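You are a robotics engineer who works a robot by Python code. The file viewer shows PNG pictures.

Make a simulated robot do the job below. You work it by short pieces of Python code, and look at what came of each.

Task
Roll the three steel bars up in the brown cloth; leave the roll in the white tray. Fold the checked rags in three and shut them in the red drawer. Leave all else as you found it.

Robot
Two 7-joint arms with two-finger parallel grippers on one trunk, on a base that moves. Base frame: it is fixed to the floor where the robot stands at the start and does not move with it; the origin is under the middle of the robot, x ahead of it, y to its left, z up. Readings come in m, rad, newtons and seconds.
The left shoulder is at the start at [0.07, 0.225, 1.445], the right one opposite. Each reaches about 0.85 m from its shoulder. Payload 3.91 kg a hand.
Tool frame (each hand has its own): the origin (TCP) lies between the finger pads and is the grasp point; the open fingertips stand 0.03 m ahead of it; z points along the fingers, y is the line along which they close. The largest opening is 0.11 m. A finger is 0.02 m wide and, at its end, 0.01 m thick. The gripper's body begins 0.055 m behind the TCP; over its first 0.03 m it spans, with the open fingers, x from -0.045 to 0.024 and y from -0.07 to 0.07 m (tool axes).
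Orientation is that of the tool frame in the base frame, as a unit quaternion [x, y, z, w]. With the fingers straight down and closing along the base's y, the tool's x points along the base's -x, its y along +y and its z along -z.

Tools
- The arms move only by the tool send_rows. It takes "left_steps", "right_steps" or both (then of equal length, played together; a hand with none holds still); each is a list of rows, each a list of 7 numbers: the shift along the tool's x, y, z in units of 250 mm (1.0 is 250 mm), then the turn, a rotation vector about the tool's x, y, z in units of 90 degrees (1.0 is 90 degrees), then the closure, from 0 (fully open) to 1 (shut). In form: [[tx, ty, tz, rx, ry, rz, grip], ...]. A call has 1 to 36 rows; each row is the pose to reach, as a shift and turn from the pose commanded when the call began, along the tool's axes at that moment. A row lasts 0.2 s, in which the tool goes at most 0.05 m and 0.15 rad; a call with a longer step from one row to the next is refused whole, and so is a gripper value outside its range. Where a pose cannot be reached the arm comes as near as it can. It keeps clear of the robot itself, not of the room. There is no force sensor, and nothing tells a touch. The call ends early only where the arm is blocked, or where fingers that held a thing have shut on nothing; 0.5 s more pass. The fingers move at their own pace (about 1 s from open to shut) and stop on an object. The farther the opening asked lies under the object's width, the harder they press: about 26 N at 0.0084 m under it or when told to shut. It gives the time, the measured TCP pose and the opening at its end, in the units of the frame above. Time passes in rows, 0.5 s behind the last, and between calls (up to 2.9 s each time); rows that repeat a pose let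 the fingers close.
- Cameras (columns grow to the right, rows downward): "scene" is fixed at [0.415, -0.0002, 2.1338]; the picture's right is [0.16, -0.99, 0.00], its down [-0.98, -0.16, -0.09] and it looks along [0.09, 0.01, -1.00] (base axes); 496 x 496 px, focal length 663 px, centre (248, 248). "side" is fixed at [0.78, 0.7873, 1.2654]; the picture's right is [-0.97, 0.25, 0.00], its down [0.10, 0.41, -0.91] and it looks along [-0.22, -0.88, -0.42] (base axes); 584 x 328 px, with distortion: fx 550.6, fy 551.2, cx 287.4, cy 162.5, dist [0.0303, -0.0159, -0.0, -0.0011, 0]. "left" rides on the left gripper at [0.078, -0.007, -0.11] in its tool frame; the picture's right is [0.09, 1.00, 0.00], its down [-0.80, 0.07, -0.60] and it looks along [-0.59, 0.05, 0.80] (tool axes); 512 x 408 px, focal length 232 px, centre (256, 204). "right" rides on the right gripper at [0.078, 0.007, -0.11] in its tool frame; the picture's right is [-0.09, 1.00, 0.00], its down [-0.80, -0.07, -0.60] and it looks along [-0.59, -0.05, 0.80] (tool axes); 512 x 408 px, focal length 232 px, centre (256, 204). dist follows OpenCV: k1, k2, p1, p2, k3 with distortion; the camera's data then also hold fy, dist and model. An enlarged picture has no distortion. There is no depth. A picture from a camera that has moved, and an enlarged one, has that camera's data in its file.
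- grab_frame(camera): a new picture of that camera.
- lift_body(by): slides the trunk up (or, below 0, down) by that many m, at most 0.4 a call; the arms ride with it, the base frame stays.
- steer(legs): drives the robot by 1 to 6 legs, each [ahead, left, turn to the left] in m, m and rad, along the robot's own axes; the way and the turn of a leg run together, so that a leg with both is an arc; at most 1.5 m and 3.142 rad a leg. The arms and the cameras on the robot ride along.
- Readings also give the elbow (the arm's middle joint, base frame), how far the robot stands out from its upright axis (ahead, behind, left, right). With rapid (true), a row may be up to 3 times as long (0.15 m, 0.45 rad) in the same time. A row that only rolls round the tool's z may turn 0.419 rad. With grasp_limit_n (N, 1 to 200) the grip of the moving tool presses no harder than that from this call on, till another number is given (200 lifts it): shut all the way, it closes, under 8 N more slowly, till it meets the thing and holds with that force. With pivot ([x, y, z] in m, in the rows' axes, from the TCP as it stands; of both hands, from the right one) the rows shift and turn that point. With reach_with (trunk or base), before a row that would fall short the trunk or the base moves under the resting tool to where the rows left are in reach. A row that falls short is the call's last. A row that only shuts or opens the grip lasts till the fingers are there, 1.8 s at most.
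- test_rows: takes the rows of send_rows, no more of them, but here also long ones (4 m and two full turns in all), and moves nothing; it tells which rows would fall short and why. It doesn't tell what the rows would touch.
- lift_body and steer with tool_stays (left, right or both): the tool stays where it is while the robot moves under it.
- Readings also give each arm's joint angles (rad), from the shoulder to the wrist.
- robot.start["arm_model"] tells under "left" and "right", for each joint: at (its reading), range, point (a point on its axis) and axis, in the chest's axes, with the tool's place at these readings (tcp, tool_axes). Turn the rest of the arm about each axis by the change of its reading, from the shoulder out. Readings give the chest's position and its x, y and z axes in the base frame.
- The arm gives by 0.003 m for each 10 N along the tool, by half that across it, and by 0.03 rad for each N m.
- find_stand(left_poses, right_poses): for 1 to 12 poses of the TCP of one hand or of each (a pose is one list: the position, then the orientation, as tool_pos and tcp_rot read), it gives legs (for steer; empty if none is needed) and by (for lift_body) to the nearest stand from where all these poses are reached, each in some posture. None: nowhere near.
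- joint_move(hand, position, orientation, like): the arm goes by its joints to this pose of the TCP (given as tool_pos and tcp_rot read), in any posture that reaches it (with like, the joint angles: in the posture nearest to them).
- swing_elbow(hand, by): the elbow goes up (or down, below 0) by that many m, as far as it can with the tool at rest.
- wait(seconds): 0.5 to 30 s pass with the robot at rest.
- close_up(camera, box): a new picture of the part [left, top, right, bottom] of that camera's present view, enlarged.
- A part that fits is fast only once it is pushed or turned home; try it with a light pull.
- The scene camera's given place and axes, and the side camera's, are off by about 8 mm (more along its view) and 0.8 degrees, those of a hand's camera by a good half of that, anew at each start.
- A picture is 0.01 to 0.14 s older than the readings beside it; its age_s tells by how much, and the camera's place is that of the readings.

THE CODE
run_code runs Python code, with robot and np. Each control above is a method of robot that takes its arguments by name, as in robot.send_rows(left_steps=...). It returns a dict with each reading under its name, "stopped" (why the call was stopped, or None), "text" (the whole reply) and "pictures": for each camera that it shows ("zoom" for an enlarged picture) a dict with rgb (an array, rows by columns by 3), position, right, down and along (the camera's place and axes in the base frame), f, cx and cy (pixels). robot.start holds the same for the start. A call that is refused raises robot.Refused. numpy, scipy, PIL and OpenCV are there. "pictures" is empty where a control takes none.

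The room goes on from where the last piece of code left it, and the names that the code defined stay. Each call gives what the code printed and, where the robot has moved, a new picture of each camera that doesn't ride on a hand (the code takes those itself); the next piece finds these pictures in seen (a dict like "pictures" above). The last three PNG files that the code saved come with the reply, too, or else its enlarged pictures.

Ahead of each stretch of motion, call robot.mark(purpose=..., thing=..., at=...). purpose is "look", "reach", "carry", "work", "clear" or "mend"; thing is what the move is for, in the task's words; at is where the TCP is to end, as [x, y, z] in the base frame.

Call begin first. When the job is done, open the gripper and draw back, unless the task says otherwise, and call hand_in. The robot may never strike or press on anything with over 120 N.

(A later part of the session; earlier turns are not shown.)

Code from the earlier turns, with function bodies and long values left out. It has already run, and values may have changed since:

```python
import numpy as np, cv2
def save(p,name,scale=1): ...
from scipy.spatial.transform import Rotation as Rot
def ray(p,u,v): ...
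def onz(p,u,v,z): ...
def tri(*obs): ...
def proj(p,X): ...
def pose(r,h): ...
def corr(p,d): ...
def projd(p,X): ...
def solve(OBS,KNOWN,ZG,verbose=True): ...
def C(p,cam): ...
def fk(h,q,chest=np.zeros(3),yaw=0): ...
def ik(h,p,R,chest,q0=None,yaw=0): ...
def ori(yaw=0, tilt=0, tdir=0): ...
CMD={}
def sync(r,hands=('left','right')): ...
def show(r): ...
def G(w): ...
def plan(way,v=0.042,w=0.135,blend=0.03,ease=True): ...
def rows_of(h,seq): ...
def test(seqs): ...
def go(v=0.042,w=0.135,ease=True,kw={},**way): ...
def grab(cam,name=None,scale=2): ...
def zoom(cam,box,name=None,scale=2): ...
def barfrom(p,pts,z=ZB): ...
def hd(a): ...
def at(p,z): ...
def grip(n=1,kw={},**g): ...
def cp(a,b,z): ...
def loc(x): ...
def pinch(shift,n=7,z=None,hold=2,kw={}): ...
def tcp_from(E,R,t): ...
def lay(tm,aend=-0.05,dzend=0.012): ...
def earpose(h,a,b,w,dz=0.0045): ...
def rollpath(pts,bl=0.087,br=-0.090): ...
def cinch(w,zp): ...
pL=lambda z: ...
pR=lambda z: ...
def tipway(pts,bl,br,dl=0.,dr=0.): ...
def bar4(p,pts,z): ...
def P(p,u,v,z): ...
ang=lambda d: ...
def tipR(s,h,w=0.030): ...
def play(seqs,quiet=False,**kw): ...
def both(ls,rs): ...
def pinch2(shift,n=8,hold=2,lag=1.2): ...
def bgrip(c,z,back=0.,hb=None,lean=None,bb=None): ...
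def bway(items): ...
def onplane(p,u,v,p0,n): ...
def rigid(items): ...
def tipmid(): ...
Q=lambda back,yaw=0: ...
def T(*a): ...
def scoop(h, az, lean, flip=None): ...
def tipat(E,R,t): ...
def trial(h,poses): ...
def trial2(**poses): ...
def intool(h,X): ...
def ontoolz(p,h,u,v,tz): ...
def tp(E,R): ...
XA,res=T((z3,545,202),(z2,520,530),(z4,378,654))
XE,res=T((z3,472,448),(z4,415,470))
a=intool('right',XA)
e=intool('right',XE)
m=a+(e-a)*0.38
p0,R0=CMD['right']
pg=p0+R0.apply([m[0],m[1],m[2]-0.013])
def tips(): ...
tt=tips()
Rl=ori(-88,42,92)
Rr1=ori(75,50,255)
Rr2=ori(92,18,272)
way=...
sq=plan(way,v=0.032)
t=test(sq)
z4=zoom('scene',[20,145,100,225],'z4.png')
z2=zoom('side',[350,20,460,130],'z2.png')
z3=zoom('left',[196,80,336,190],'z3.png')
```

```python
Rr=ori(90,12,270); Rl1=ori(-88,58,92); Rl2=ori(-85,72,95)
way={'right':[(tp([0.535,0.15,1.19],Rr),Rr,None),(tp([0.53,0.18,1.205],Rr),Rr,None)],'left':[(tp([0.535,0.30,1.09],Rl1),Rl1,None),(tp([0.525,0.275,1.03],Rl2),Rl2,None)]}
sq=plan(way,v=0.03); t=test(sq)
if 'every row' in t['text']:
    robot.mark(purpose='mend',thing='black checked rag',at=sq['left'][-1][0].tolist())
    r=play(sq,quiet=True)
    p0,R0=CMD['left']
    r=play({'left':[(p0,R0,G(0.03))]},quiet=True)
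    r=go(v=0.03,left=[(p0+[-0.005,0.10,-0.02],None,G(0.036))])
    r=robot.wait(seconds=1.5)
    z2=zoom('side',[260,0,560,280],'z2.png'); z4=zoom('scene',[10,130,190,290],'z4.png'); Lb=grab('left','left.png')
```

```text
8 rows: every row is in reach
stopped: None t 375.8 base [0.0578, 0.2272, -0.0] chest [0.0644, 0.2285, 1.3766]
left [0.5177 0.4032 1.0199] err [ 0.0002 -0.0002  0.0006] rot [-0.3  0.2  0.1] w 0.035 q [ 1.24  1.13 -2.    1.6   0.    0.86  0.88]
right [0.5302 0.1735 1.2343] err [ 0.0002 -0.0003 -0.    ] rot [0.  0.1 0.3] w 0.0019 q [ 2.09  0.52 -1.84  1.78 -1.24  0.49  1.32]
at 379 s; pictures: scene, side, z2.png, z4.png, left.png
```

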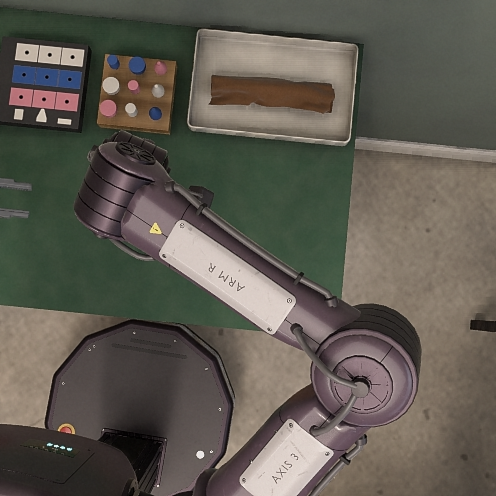

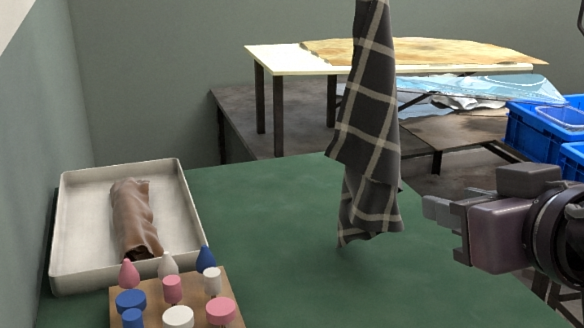

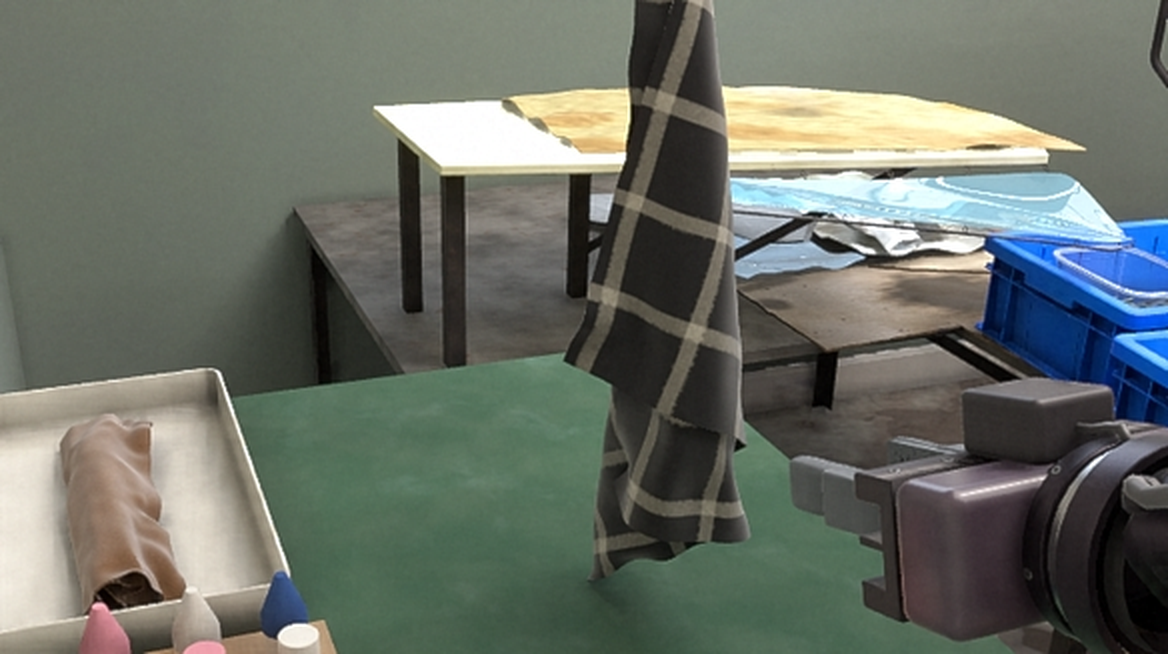

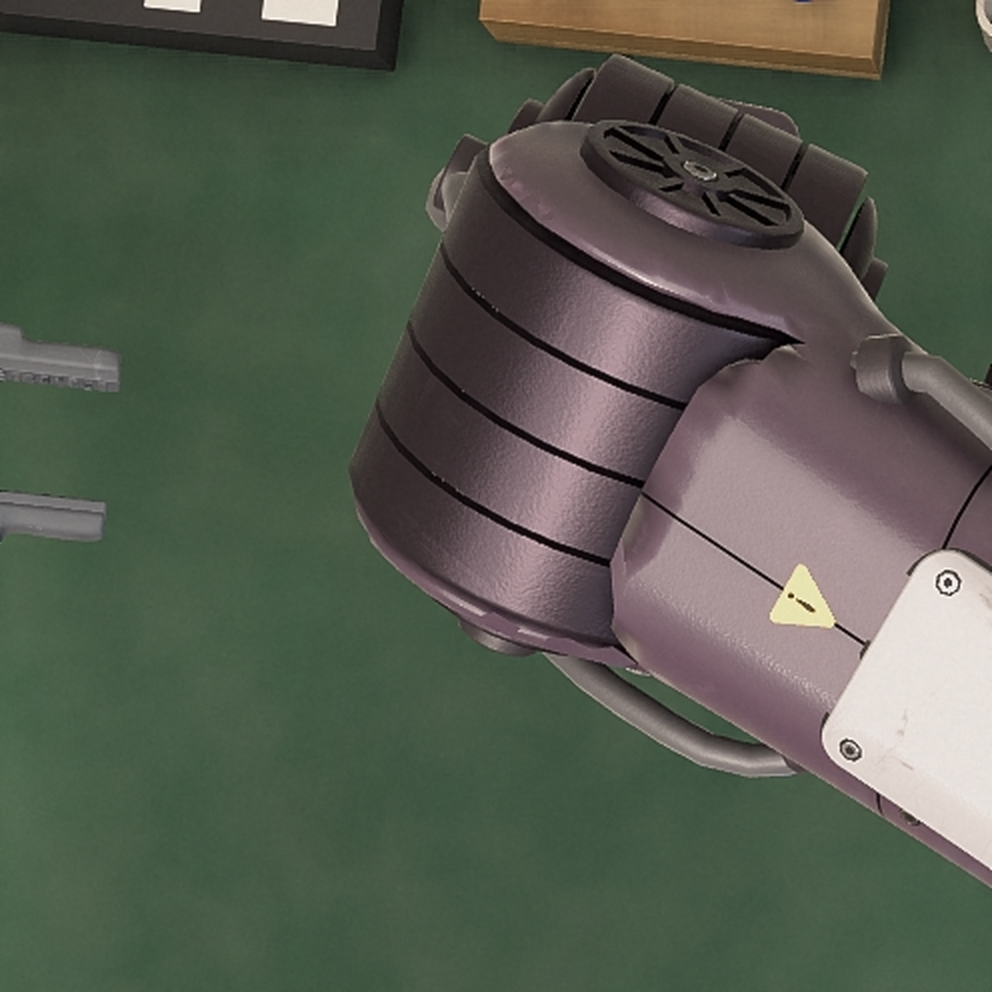

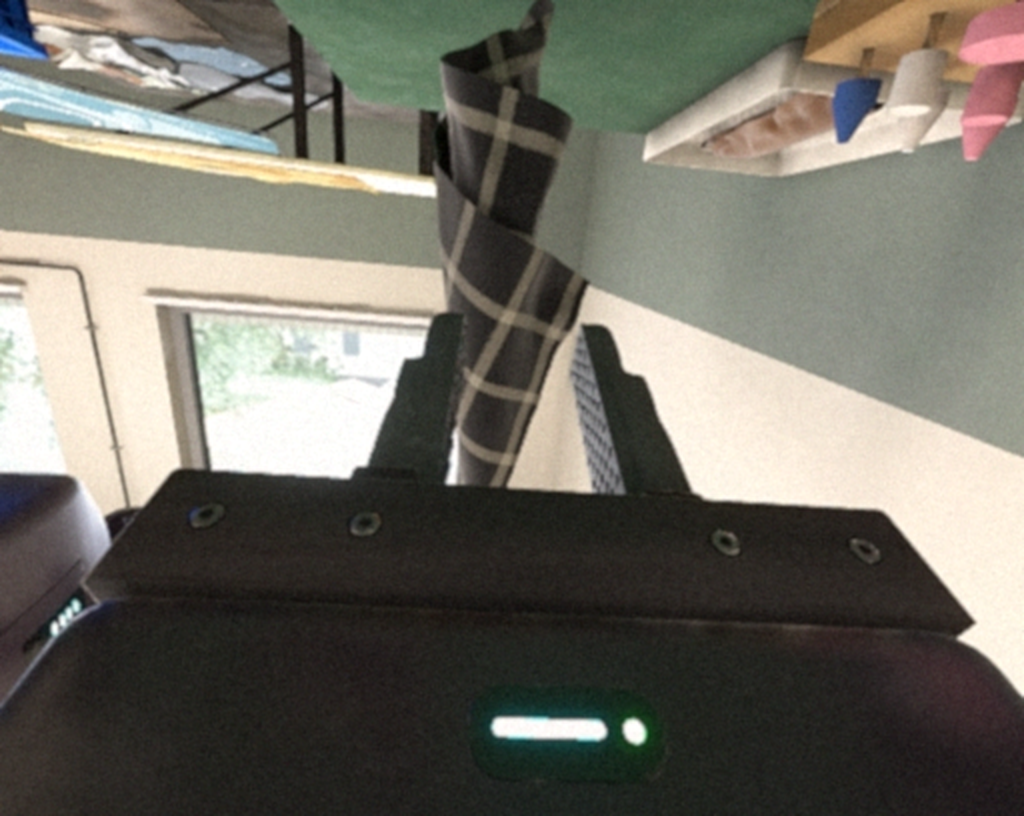

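```python
z3=zoom('left',[200,80,320,200],'z3.png'); z2=zoom('side',[305,100,415,200],'z2.png')
```

```text
at 379 s; pictures: z3.png, z2.png
```

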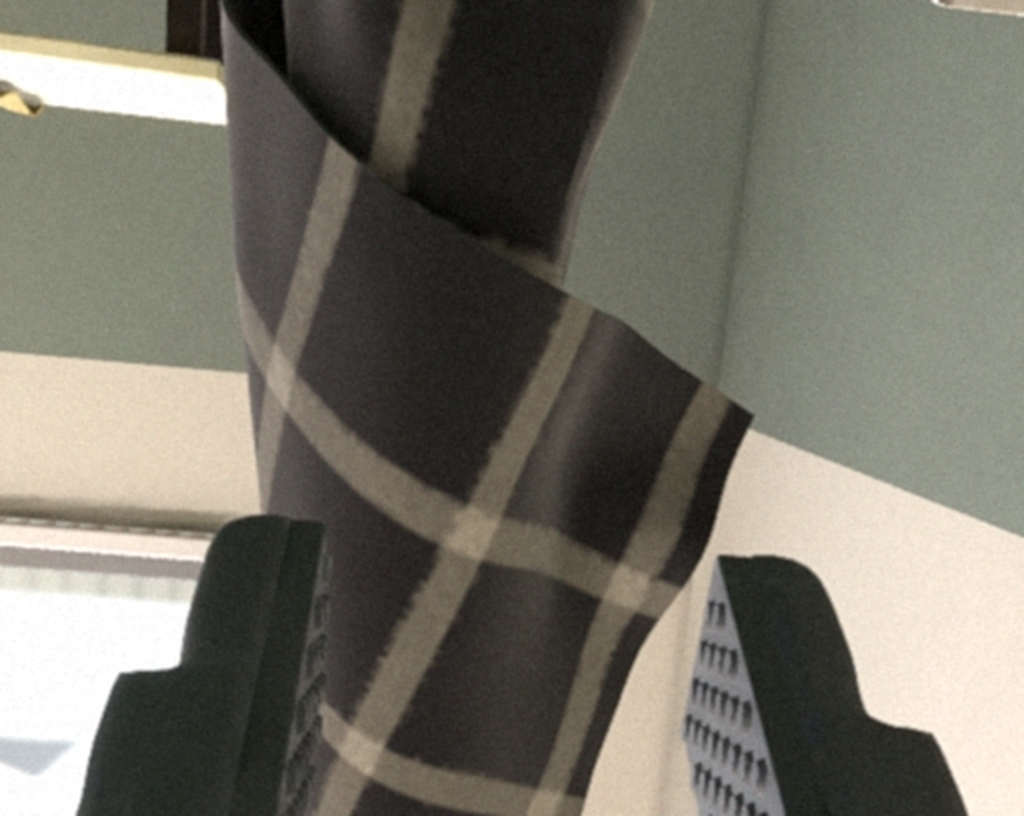

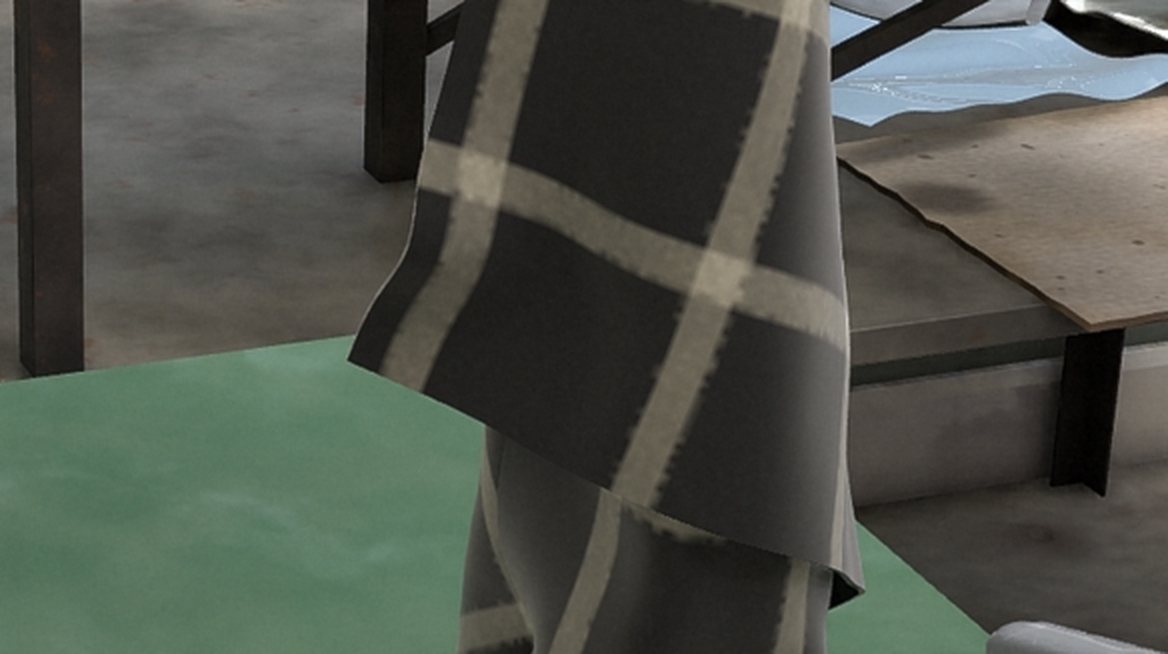

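```python
XB=T((z3,754,416),(z2,348,360)); X1=T((z3,580,303),(z2,632,497)); X2=T((z3,672,602),(z2,423,165)); X3=T((z3,470,533),(z2,718,278)); X4=T((z3,345,152),(z2,838,565))
for n,x in zip('B e1 e2 cross e3'.split(),(XB,X1,X2,X3,X4)): print(n,x)
print(tips())
```

```text
B (array([0.5886, 0.2099, 0.9973]), [0.0002, 0.0002])
e1 (array([0.5459, 0.2432, 0.9799]), [0.0, 0.0])
e2 (array([0.5763, 0.2122, 1.0346]), [0.0001, 0.0001])
cross (array([0.5311, 0.2409, 1.0198]), [0.0004, 0.0004])
e3 (array([0.5047, 0.243 , 0.9607]), [0.0004, 0.0004])
{'left': array([0.52 , 0.375, 1.01 ]), 'right': array([0.53 , 0.18 , 1.205])}
at 379 s; pictures: none, as the robot has not moved
```

```python
T0=tips()['right']; T1=np.array([0.56,0.19,1.205]); Rr0=CMD['right'][1]; Z=lambda d:Rot.from_euler('z',d,degrees=True)
XBp=T1+Z(125).apply(XB[0]-T0); print(XBp)
RLg=ori(86-180,80,86); EBp=XBp+[0,-0.004,0.012]
way={'right':[(tp((T0+T1)/2,Z(62)*Rr0),Z(62)*Rr0,None),(tp(T1,Z(125)*Rr0),Z(125)*Rr0,None)],'left':[(np.array([0.515,0.385,1.02]),None,None),(tipat(EBp,RLg,[0,0,0.09]),RLg,G(0.036))]}
sq=plan(way,v=0.03,w=0.145); t=test(sq)
if 'every row' in t['text']:
    robot.mark(purpose='reach',thing='black checked rag',at=tipat(EBp,RLg,[0,0,0.012]).tolist())
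    r=play(sq); r=robot.wait(seconds=1.0)
    z3=zoom('left',[176,90,336,220],'z3.png'); z2=zoom('side',[320,90,480,220],'z2.png'); z4=zoom('scene',[50,160,170,280],'z4.png')
```

```text
[0.5019 0.2209 0.9973]
17 rows: every row is in reach
stopped: None t 382.8 base [0.0578, 0.2272, -0.0] chest [0.065, 0.2288, 1.3765]
left [0.5082 0.3044 1.0253] err [ 0.0001 -0.0009  0.0004] rot [ 0.2  0.1 -0.1] w 0.035 q [ 1.16  0.9  -1.95  1.55  0.08  0.89  0.92]
right [0.5662 0.1933 1.2346] err [ 0.0011 -0.0003  0.0003] rot [0.  0.1 0.1] w 0.0019 q [ 2.33 -0.1  -2.38  1.36 -1.1   1.05 -0.92]
at 386 s; pictures: scene, side, z3.png, z2.png, z4.png
```

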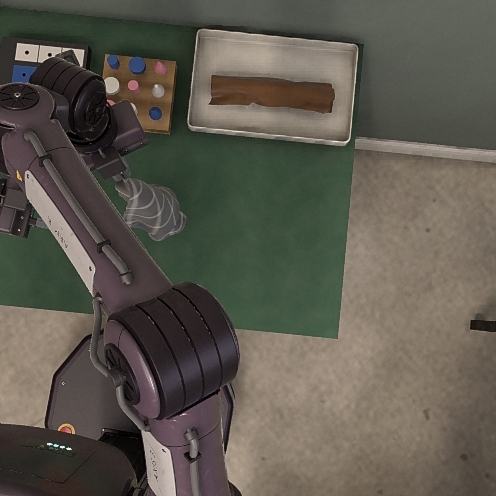

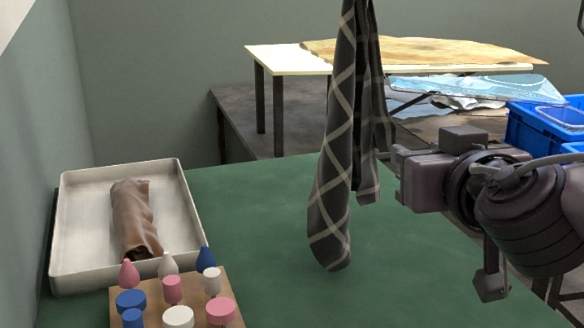

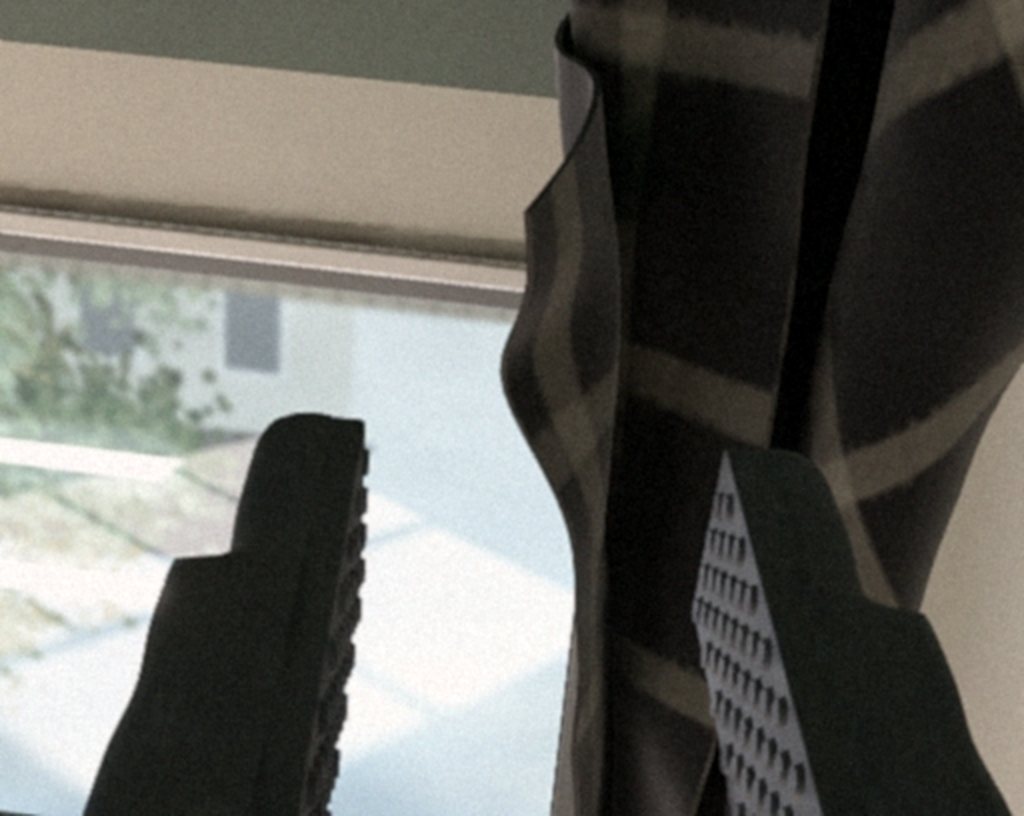

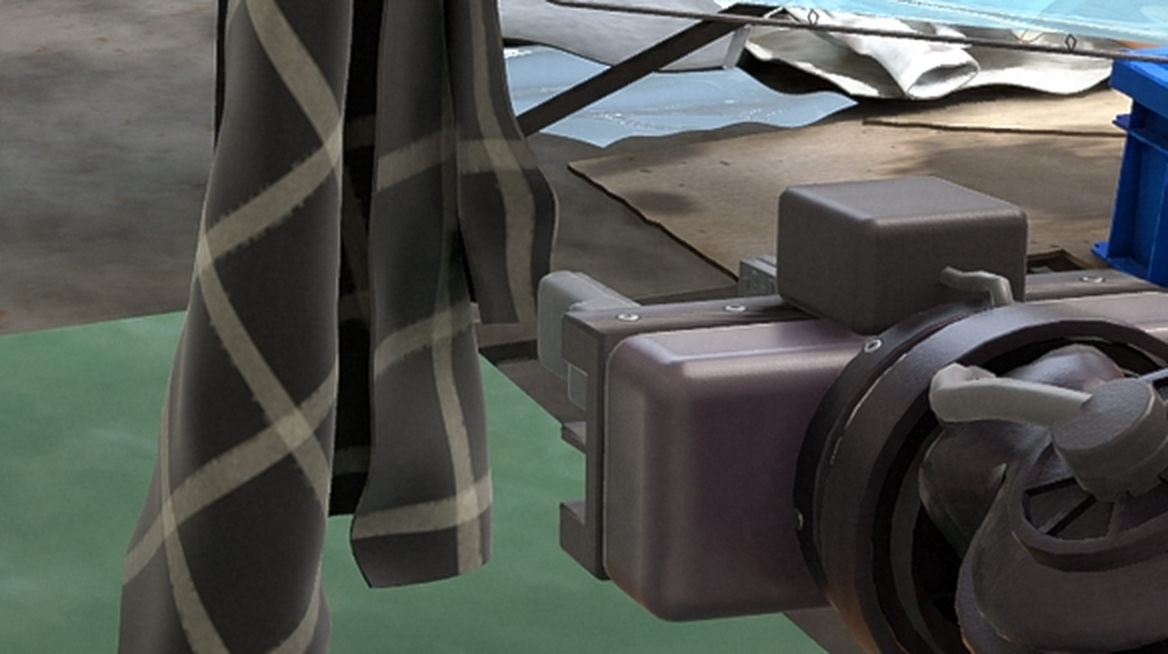

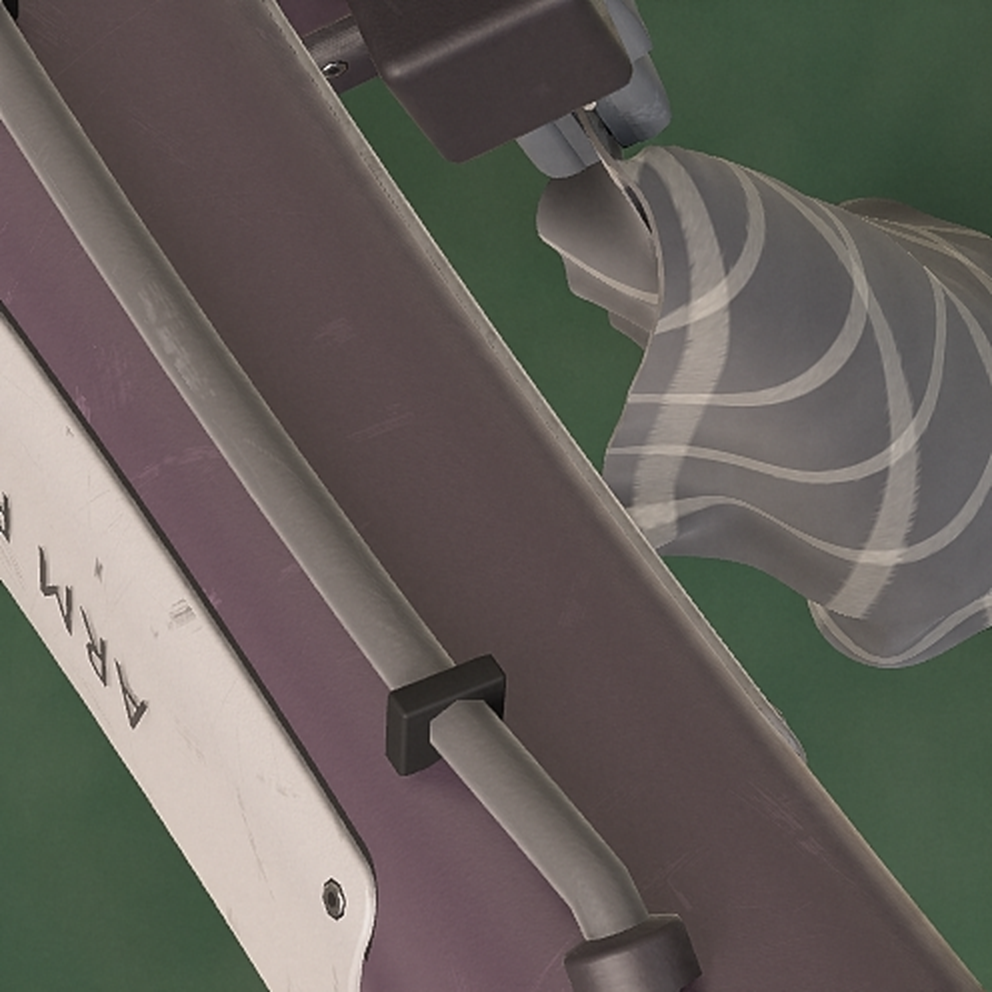

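```python
a,res=T((z3,527,213),(z2,543,322)); print(a,res,intool('left',a))
b,res=T((z3,565,172),(z2,527,322)); print(b,res,intool('left',b))
e,res=T((z3,540,460),(z2,538,152)); print(e,res,intool('left',e))
print(intool('left',XBp))
```

```text
[0.5027 0.2195 0.9953] [0.0036, 0.0036] [0.0145 0.0006 0.089 ]
[0.5054 0.2128 0.9916] [0.0016, 0.0016] [0.017  0.0038 0.0961]
[0.5051 0.2088 1.0331] [0.0005, 0.0005] [-0.0245  0.0037  0.0927]
[ 0.0128 -0.0003  0.0874]
at 386 s; pictures: none, as the robot has not moved
```

```python
p0,R0=CMD['left']; pg=p0+R0.apply([0.002,-0.001,0.074])
r=go(v=0.02,left=[(pg,None,G(0.026))])
z3=zoom('left',[176,100,336,230],'z3.png')
r=play({'left':[(pg,R0,G(0.013)),(pg,R0,1.0),(pg,R0,1.0)]})
z2=zoom('left',[176,100,336,230],'z2.png')
```

```text
stopped: None t 387.4 base [0.0578, 0.2272, -0.0] chest [0.0649, 0.2285, 1.3764]
left [0.5026 0.2322 1.01  ] err [ 0.0006 -0.0008 -0.0001] rot [-0.1  0.3 -0.1] w 0.0252 q [ 1.09  0.75 -1.9   1.52  0.08  0.76  0.92]
right [0.5659 0.1936 1.2347] err [0.0008 0.     0.0004] rot [ 0.  0. -0.] w 0.0019 q [ 2.33 -0.1  -2.38  1.35 -1.1   1.05 -0.92]
stopped: None t 389.6 base [0.0578, 0.2272, -0.0] chest [0.0649, 0.2285, 1.3764]
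left [0.5018 0.2324 1.0103] err [-0.0002 -0.0006  0.0002] rot [-0.1 -0.  -0.2] w 0.0019 q [ 1.09  0.75 -1.9   1.52  0.08  0.76  0.91]
right [0.566  0.1935 1.2346] err [ 0.0009 -0.0001  0.0003] rot [ 0.  0. -0.] w 0.0019 q [ 2.33 -0.1  -2.39  1.35 -1.1   1.05 -0.92]
at 390 s; pictures: scene, side, z3.png, z2.png
```

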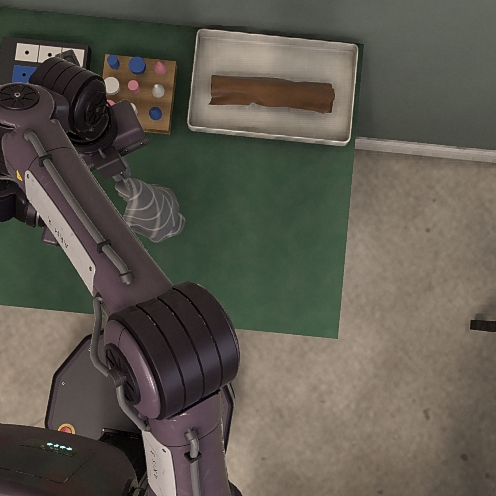

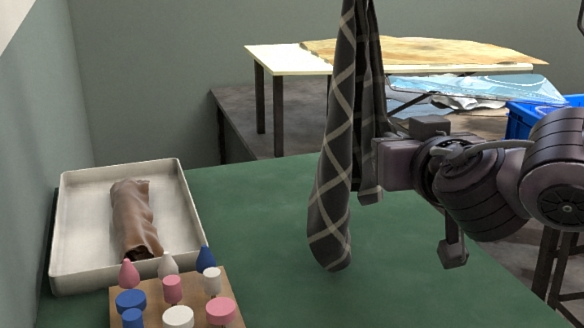

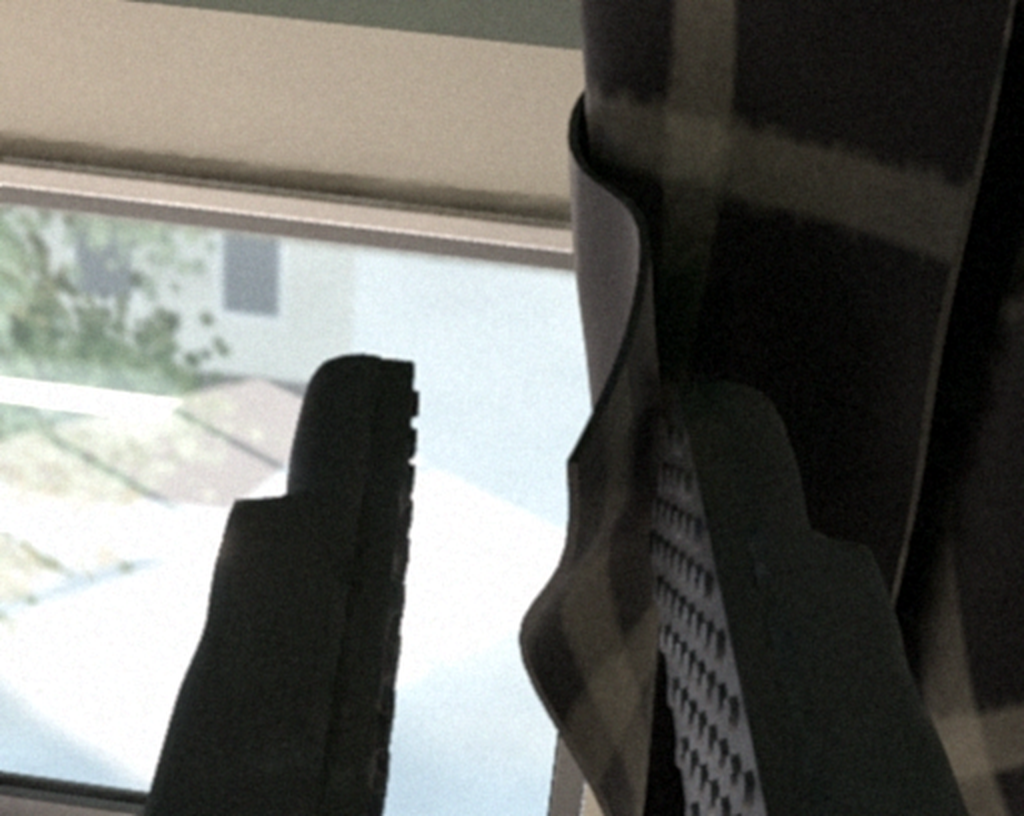

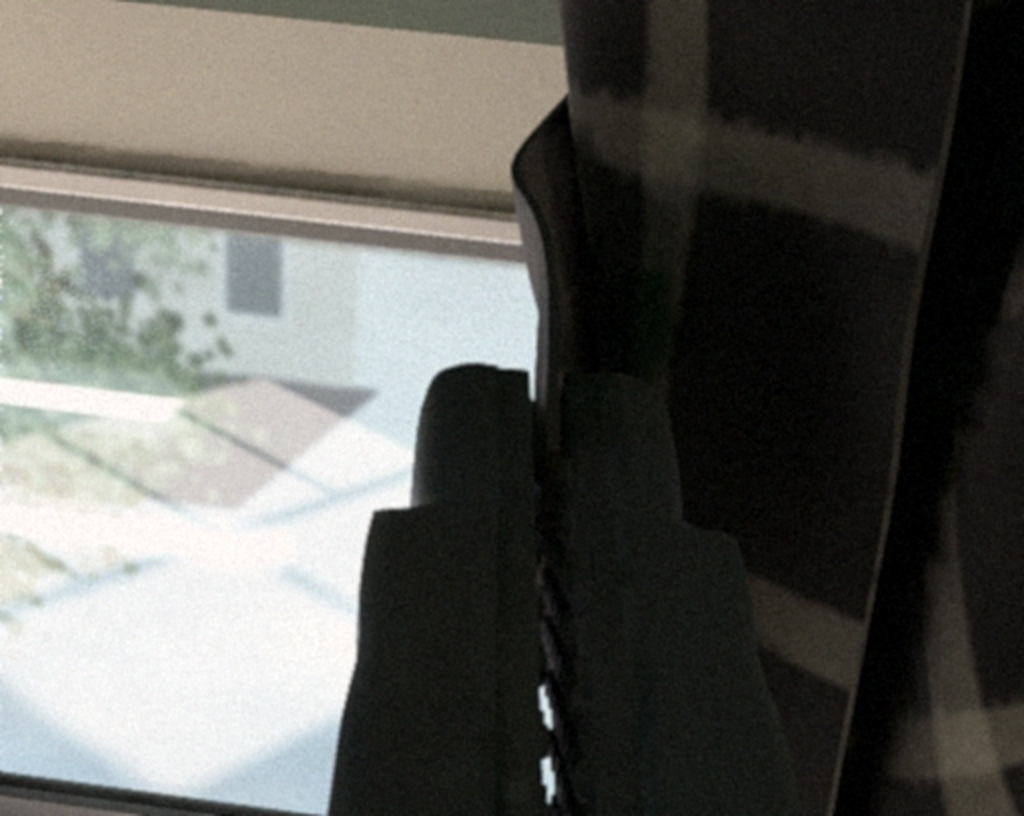

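```python
HC=2.5; ux=hd(HC); uy=hd(HC+90); RL=ori(-90+HC); RC=ori(90+HC); PK=np.array([0.52,0.225,0.0])
Rr1=Z(62)*ori(90,8,270); Rl1=ori(-92,42,88)
way={'right':[(tp([0.59,0.155,1.18],Rr1),Rr1,None),(tp(cp(0.115,-0.118,1.115),RC),RC,None)],'left':[(tp([0.56,0.305,1.06],Rl1),Rl1,None),(tp(cp(0.115,0.118,1.115),RL),RL,None)]}
sq=plan(way,v=0.03,w=0.145); t=test(sq)
if 'every row' in t['text']:
    robot.mark(purpose='work',thing='black checked rag',at=sq['right'][-1][0].tolist())
    r=play(sq)
    z2=zoom('side',[180,0,520,300],'z2.png'); Rb=grab('right','right.png'); z4=zoom('scene',[0,80,240,260],'z4.png')
```

```text
17 rows: every row is in reach
stopped: None t 394.0 base [0.0578, 0.2272, -0.0] chest [0.066, 0.2268, 1.3763]
left [0.63   0.3464 1.1447] err [ 0.0003 -0.0015 -0.0003] rot [-0.   0.2  0.1] w 0.0019 q [ 2.03  0.27 -2.24  1.37 -1.13  0.54  1.12]
right [0.6407 0.1105 1.1448] err [ 0.0007 -0.0016 -0.0002] rot [-0.1  0.2  0.1] w 0.0019 q [ 1.92  0.28 -2.07  1.25 -1.29  0.44  0.91]
at 395 s; pictures: scene, side, z2.png, right.png, z4.png
```

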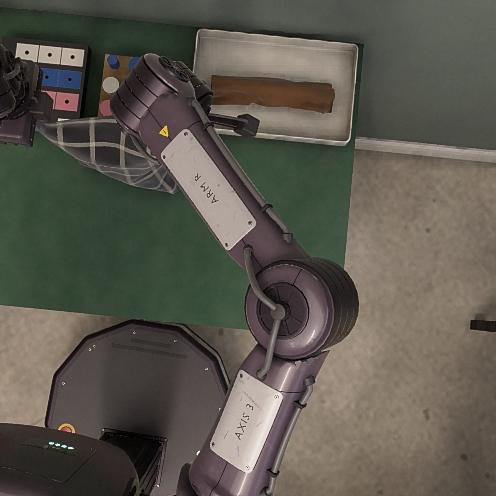

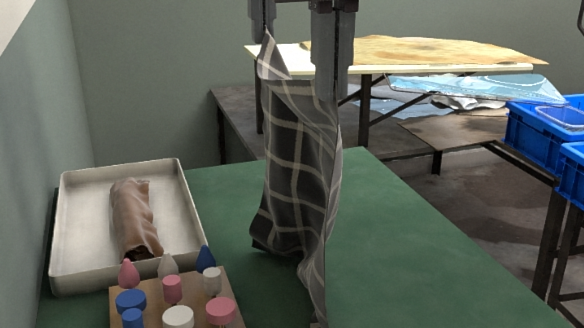

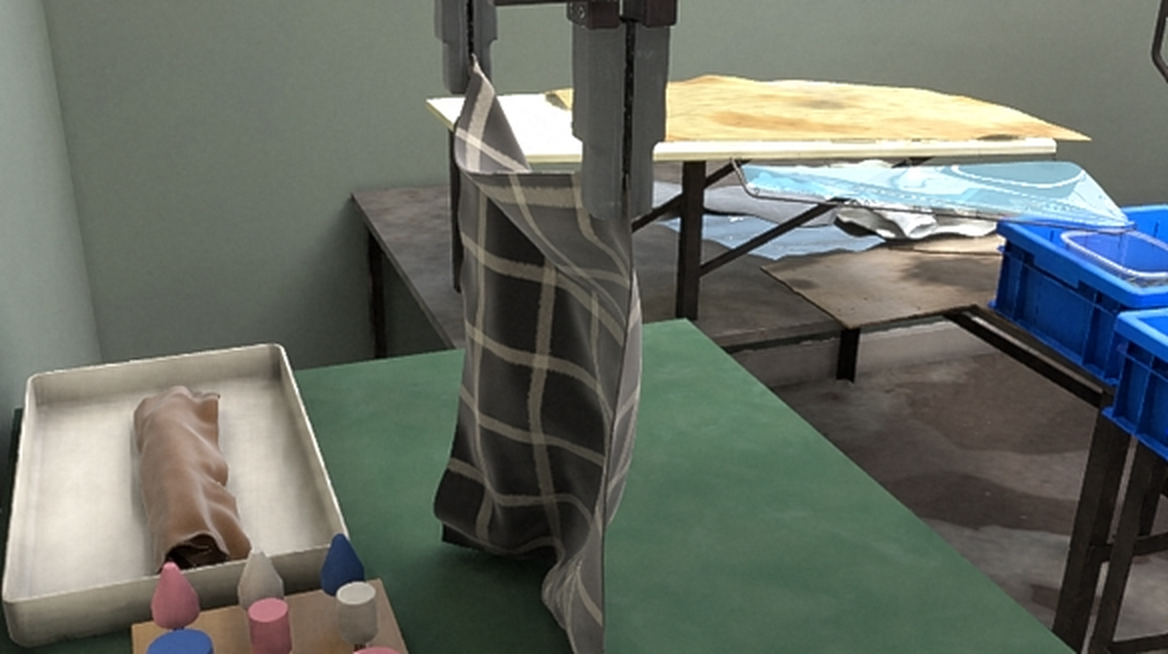

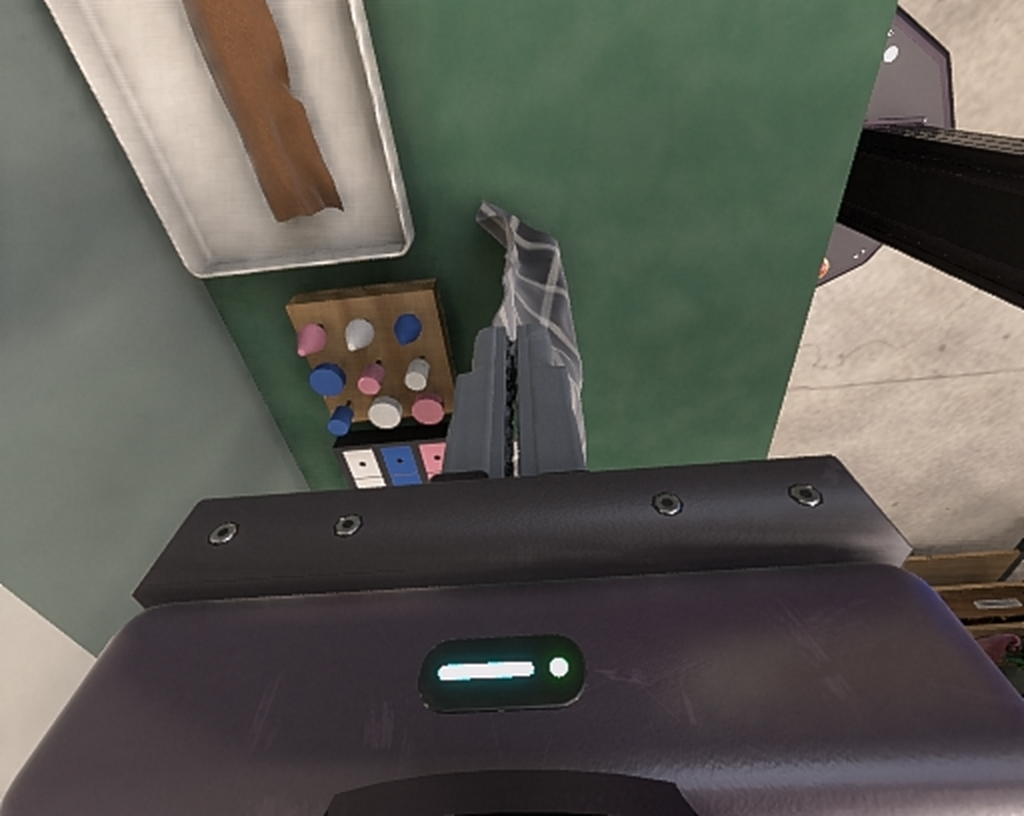

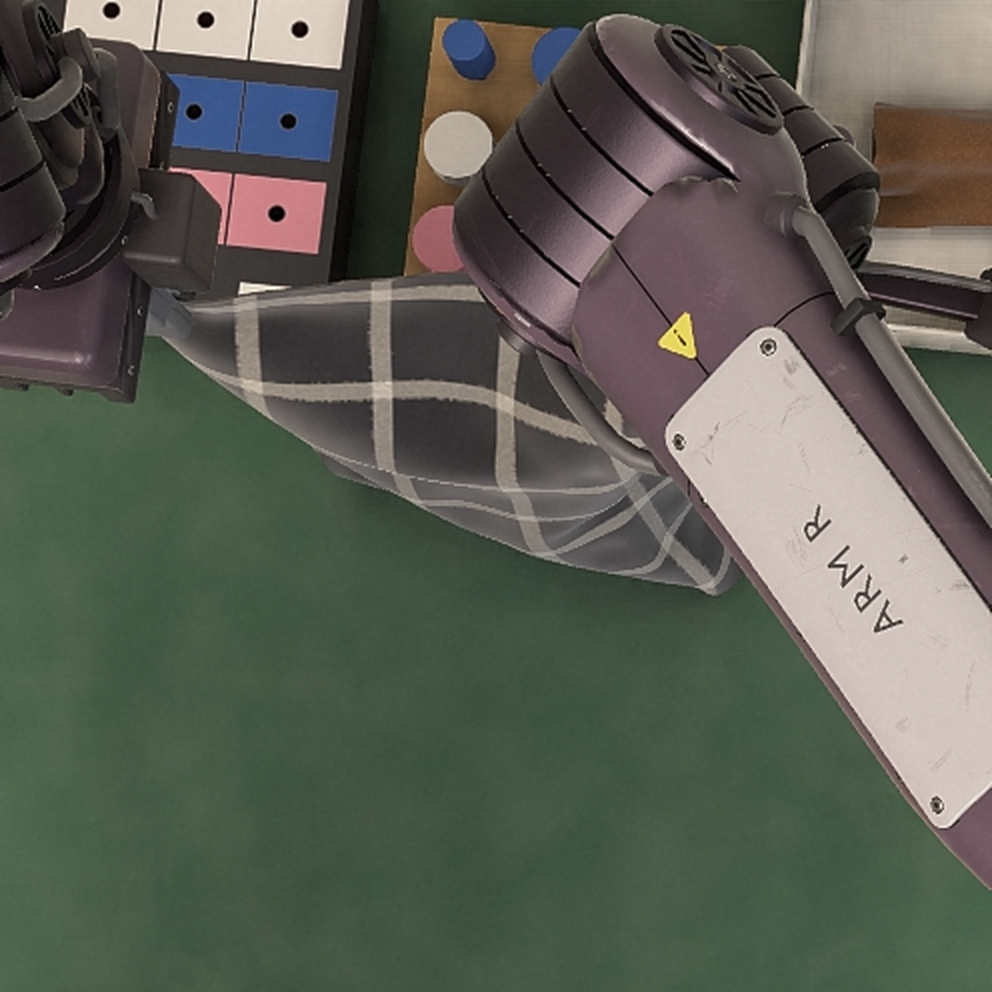

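```python
print(T((z2,443,540),(Rb,484,202)),T((z2,436,505),(Rb,477,219)))
Lb=grab('left','left.png'); z1=zoom('right',[220,85,310,175],'z1.png')
```

```text
(array([0.6646, 0.1251, 0.8261]), [0.0003, 0.0003]) (array([0.6694, 0.1311, 0.8569]), [0.0002, 0.0002])
at 395 s; pictures: left.png, z1.png
```

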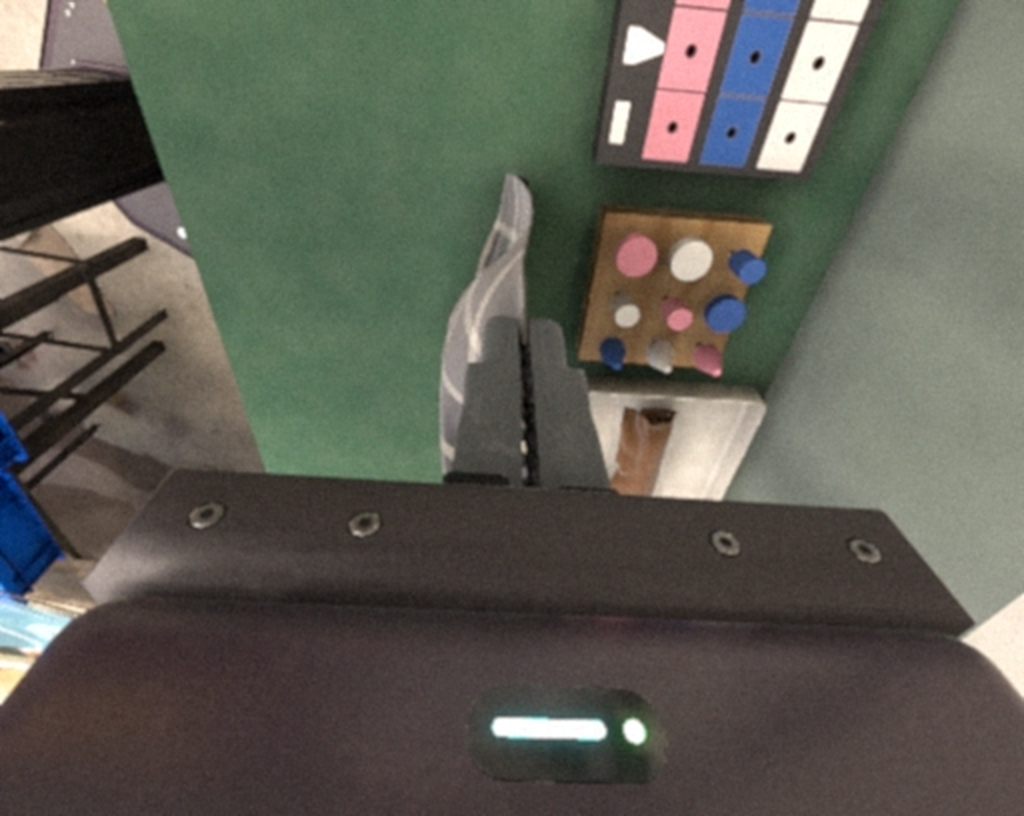

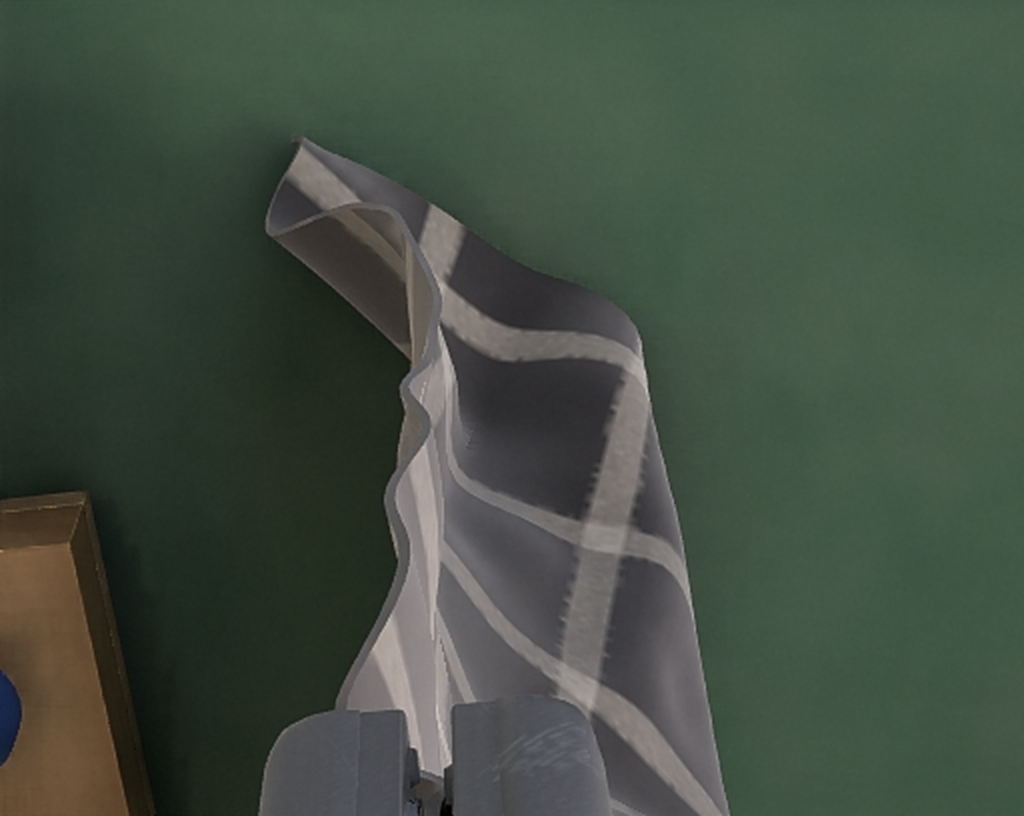

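```python
def hang(pts,hw):
    way={'left':[],'right':[]}
    for a,dz,ti in pts:
        for h,s in (('left',1),('right',-1)):
            R=ori(-90*s+HC,ti,HC); way[h].append((tp(cp(a,s*hw,0.821+dz),R),R,None))
    return way
way=hang([(0.140,0.318,0),(0.125,0.292,0),(0.02,0.19,-10),(-0.09,0.085,-18),(-0.150,0.030,-22)],0.1225)
sq=plan(way,v=[0.02,0.02,0.034,0.034,0.026]); t=test(sq)
if 'every row' in t['text']:
    robot.mark(purpose='work',thing='black checked rag',at=sq['right'][-1][0].tolist())
    r=play(sq)
    z2=zoom('side',[230,150,584,328],'z2.png'); zc=zoom('scene',[40,120,250,330],'zc.png')
```

```text
18 rows: every row is in reach
stopped: None t 399.4 base [0.0578, 0.2272, -0.0] chest [0.0634, 0.2267, 1.3748]
left [0.3536 0.3398 0.8786] err [ 0.     -0.0006 -0.0002] rot [ 0.3  0.1 -0.1] w 0.0019 q [ 1.21  0.51 -2.23  2.04 -0.84 -1.02  1.41]
right [0.3643 0.0961 0.8787] err [ 0.      0.0005 -0.0001] rot [ 0.3  0.1 -0.1] w 0.0019 q [ 1.2   0.68 -2.24  2.07 -0.58 -1.    1.  ]
at 399 s; pictures: scene, side, z2.png, zc.png
```

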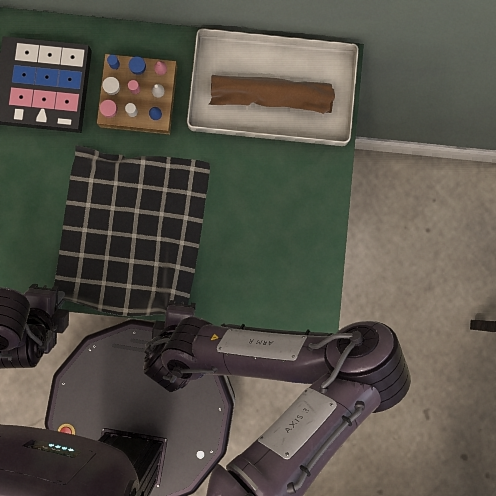

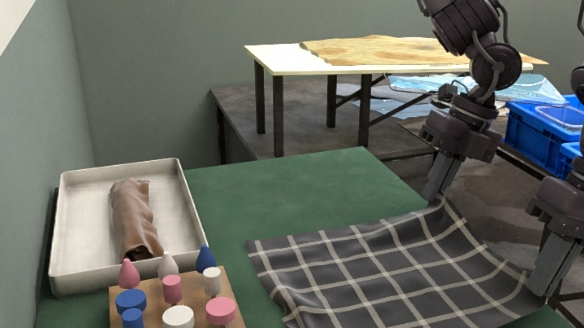

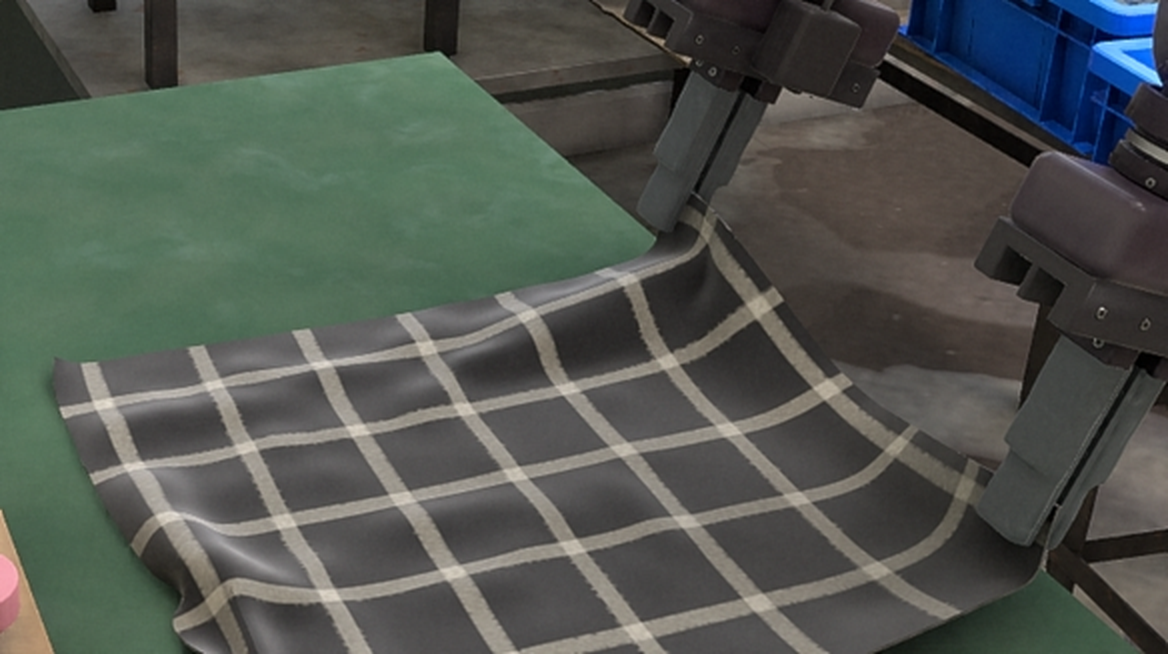

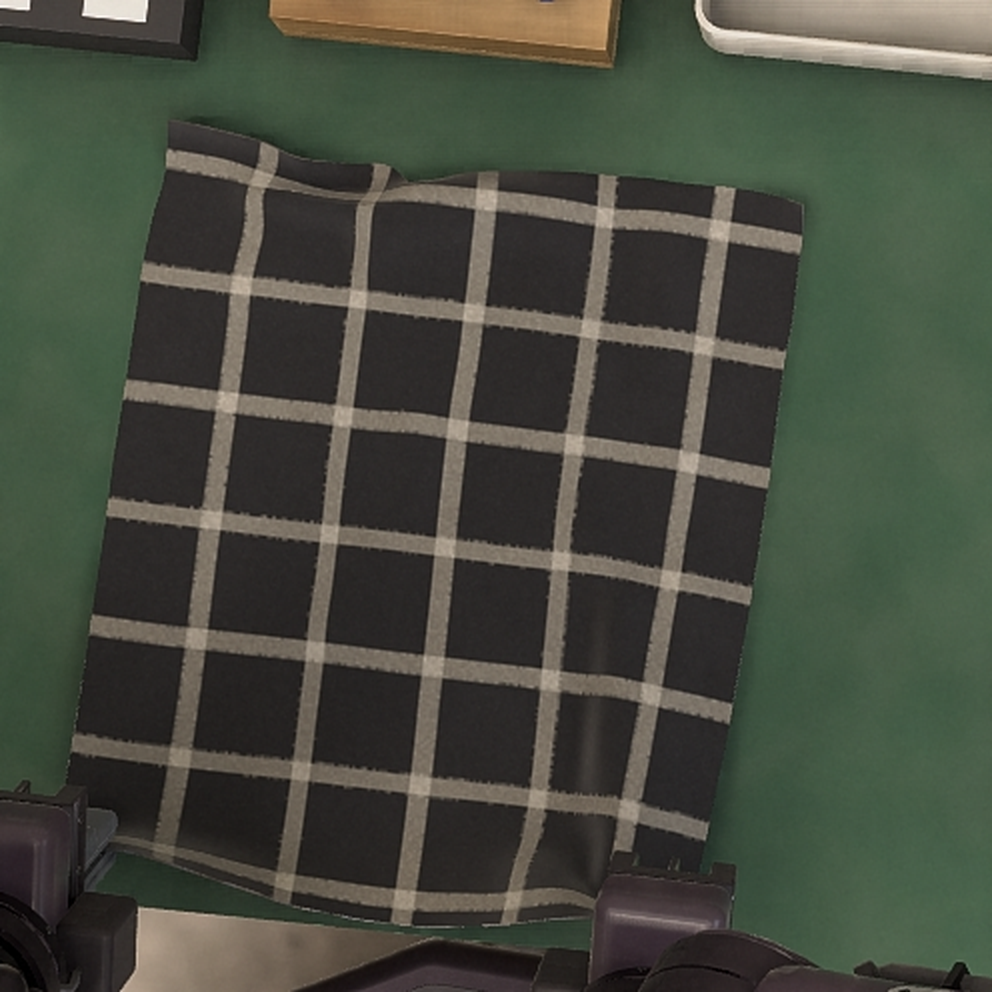

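```python
for n,(u,v) in dict(FL=(170,121),FM=(488,172),FR=(803,203),s1=(486,198),s2=(472,313),s3=(457,430),s4=(444,547),s5=(433,666),s6=(420,785),s7=(406,902),NM=(403,925),L3=(125,390),L6=(73,744),R3=(768,477),R6=(707,830)).items(): print(n,loc(P(zc,u,v,0.822)).round(4))
```

```text
FL [0.1459 0.1367 0.822 ]
FM [0.1405 0.0017 0.822 ]
FR [ 0.1434 -0.131   0.822 ]
s1 [0.1295 0.001  0.822 ]
s2 [0.0805 0.0005 0.822 ]
s3 [0.0309 0.0002 0.822 ]
s4 [-0.0183 -0.0009  0.822 ]
s5 [-0.0679 -0.0029  0.822 ]
s6 [-0.1174 -0.0041  0.822 ]
s7 [-0.1657 -0.0048  0.822 ]
NM [-0.1752 -0.0048  0.822 ]
L3 [0.0309 0.1394 0.822 ]
L6 [-0.1176  0.1401  0.822 ]
R3 [ 0.0269 -0.1308  0.822 ]
R6 [-0.1217 -0.124   0.822 ]
at 399 s; pictures: none, as the robot has not moved
```

```python
PK0=PK.copy(); PK=cp(0,0.001,0)
way=hang([(-0.125,0.060,-12),(-0.085,0.072,-2),(-0.04,0.062,8),(-0.004,0.038,16),(0.013,0.016,20)],0.1240)
sq=plan(way,v=0.024); t=test(sq)
if 'every row' in t['text']:
    robot.mark(purpose='work',thing='black checked rag',at=sq['right'][-1][0].tolist())
    r=play(sq)
    z2=zoom('side',[230,170,510,328],'z2.png'); zc=zoom('scene',[40,120,250,330],'zc.png'); z1=zoom('right',[130,60,400,240],'z1.png')
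```

```text
11 rows: every row is in reach
stopped: None t 402.8 base [0.0578, 0.2272, -0.0] chest [0.0658, 0.2266, 1.3757]
left [0.5384 0.3502 0.8655] err [ 0.0006 -0.0007  0.0003] rot [-0.  -0.3  0.1] w 0.0019 q [ 1.27  0.14 -2.07  0.83 -1.21  0.36  0.79]
right [0.5491 0.1026 0.8649] err [ 0.0005 -0.0005 -0.0003] rot [ 0.1 -0.1  0. ] w 0.0019 q [ 1.22  0.07 -2.    0.64 -1.3   0.32  0.58]
at 403 s; pictures: scene, side, z2.png, zc.png, z1.png
```

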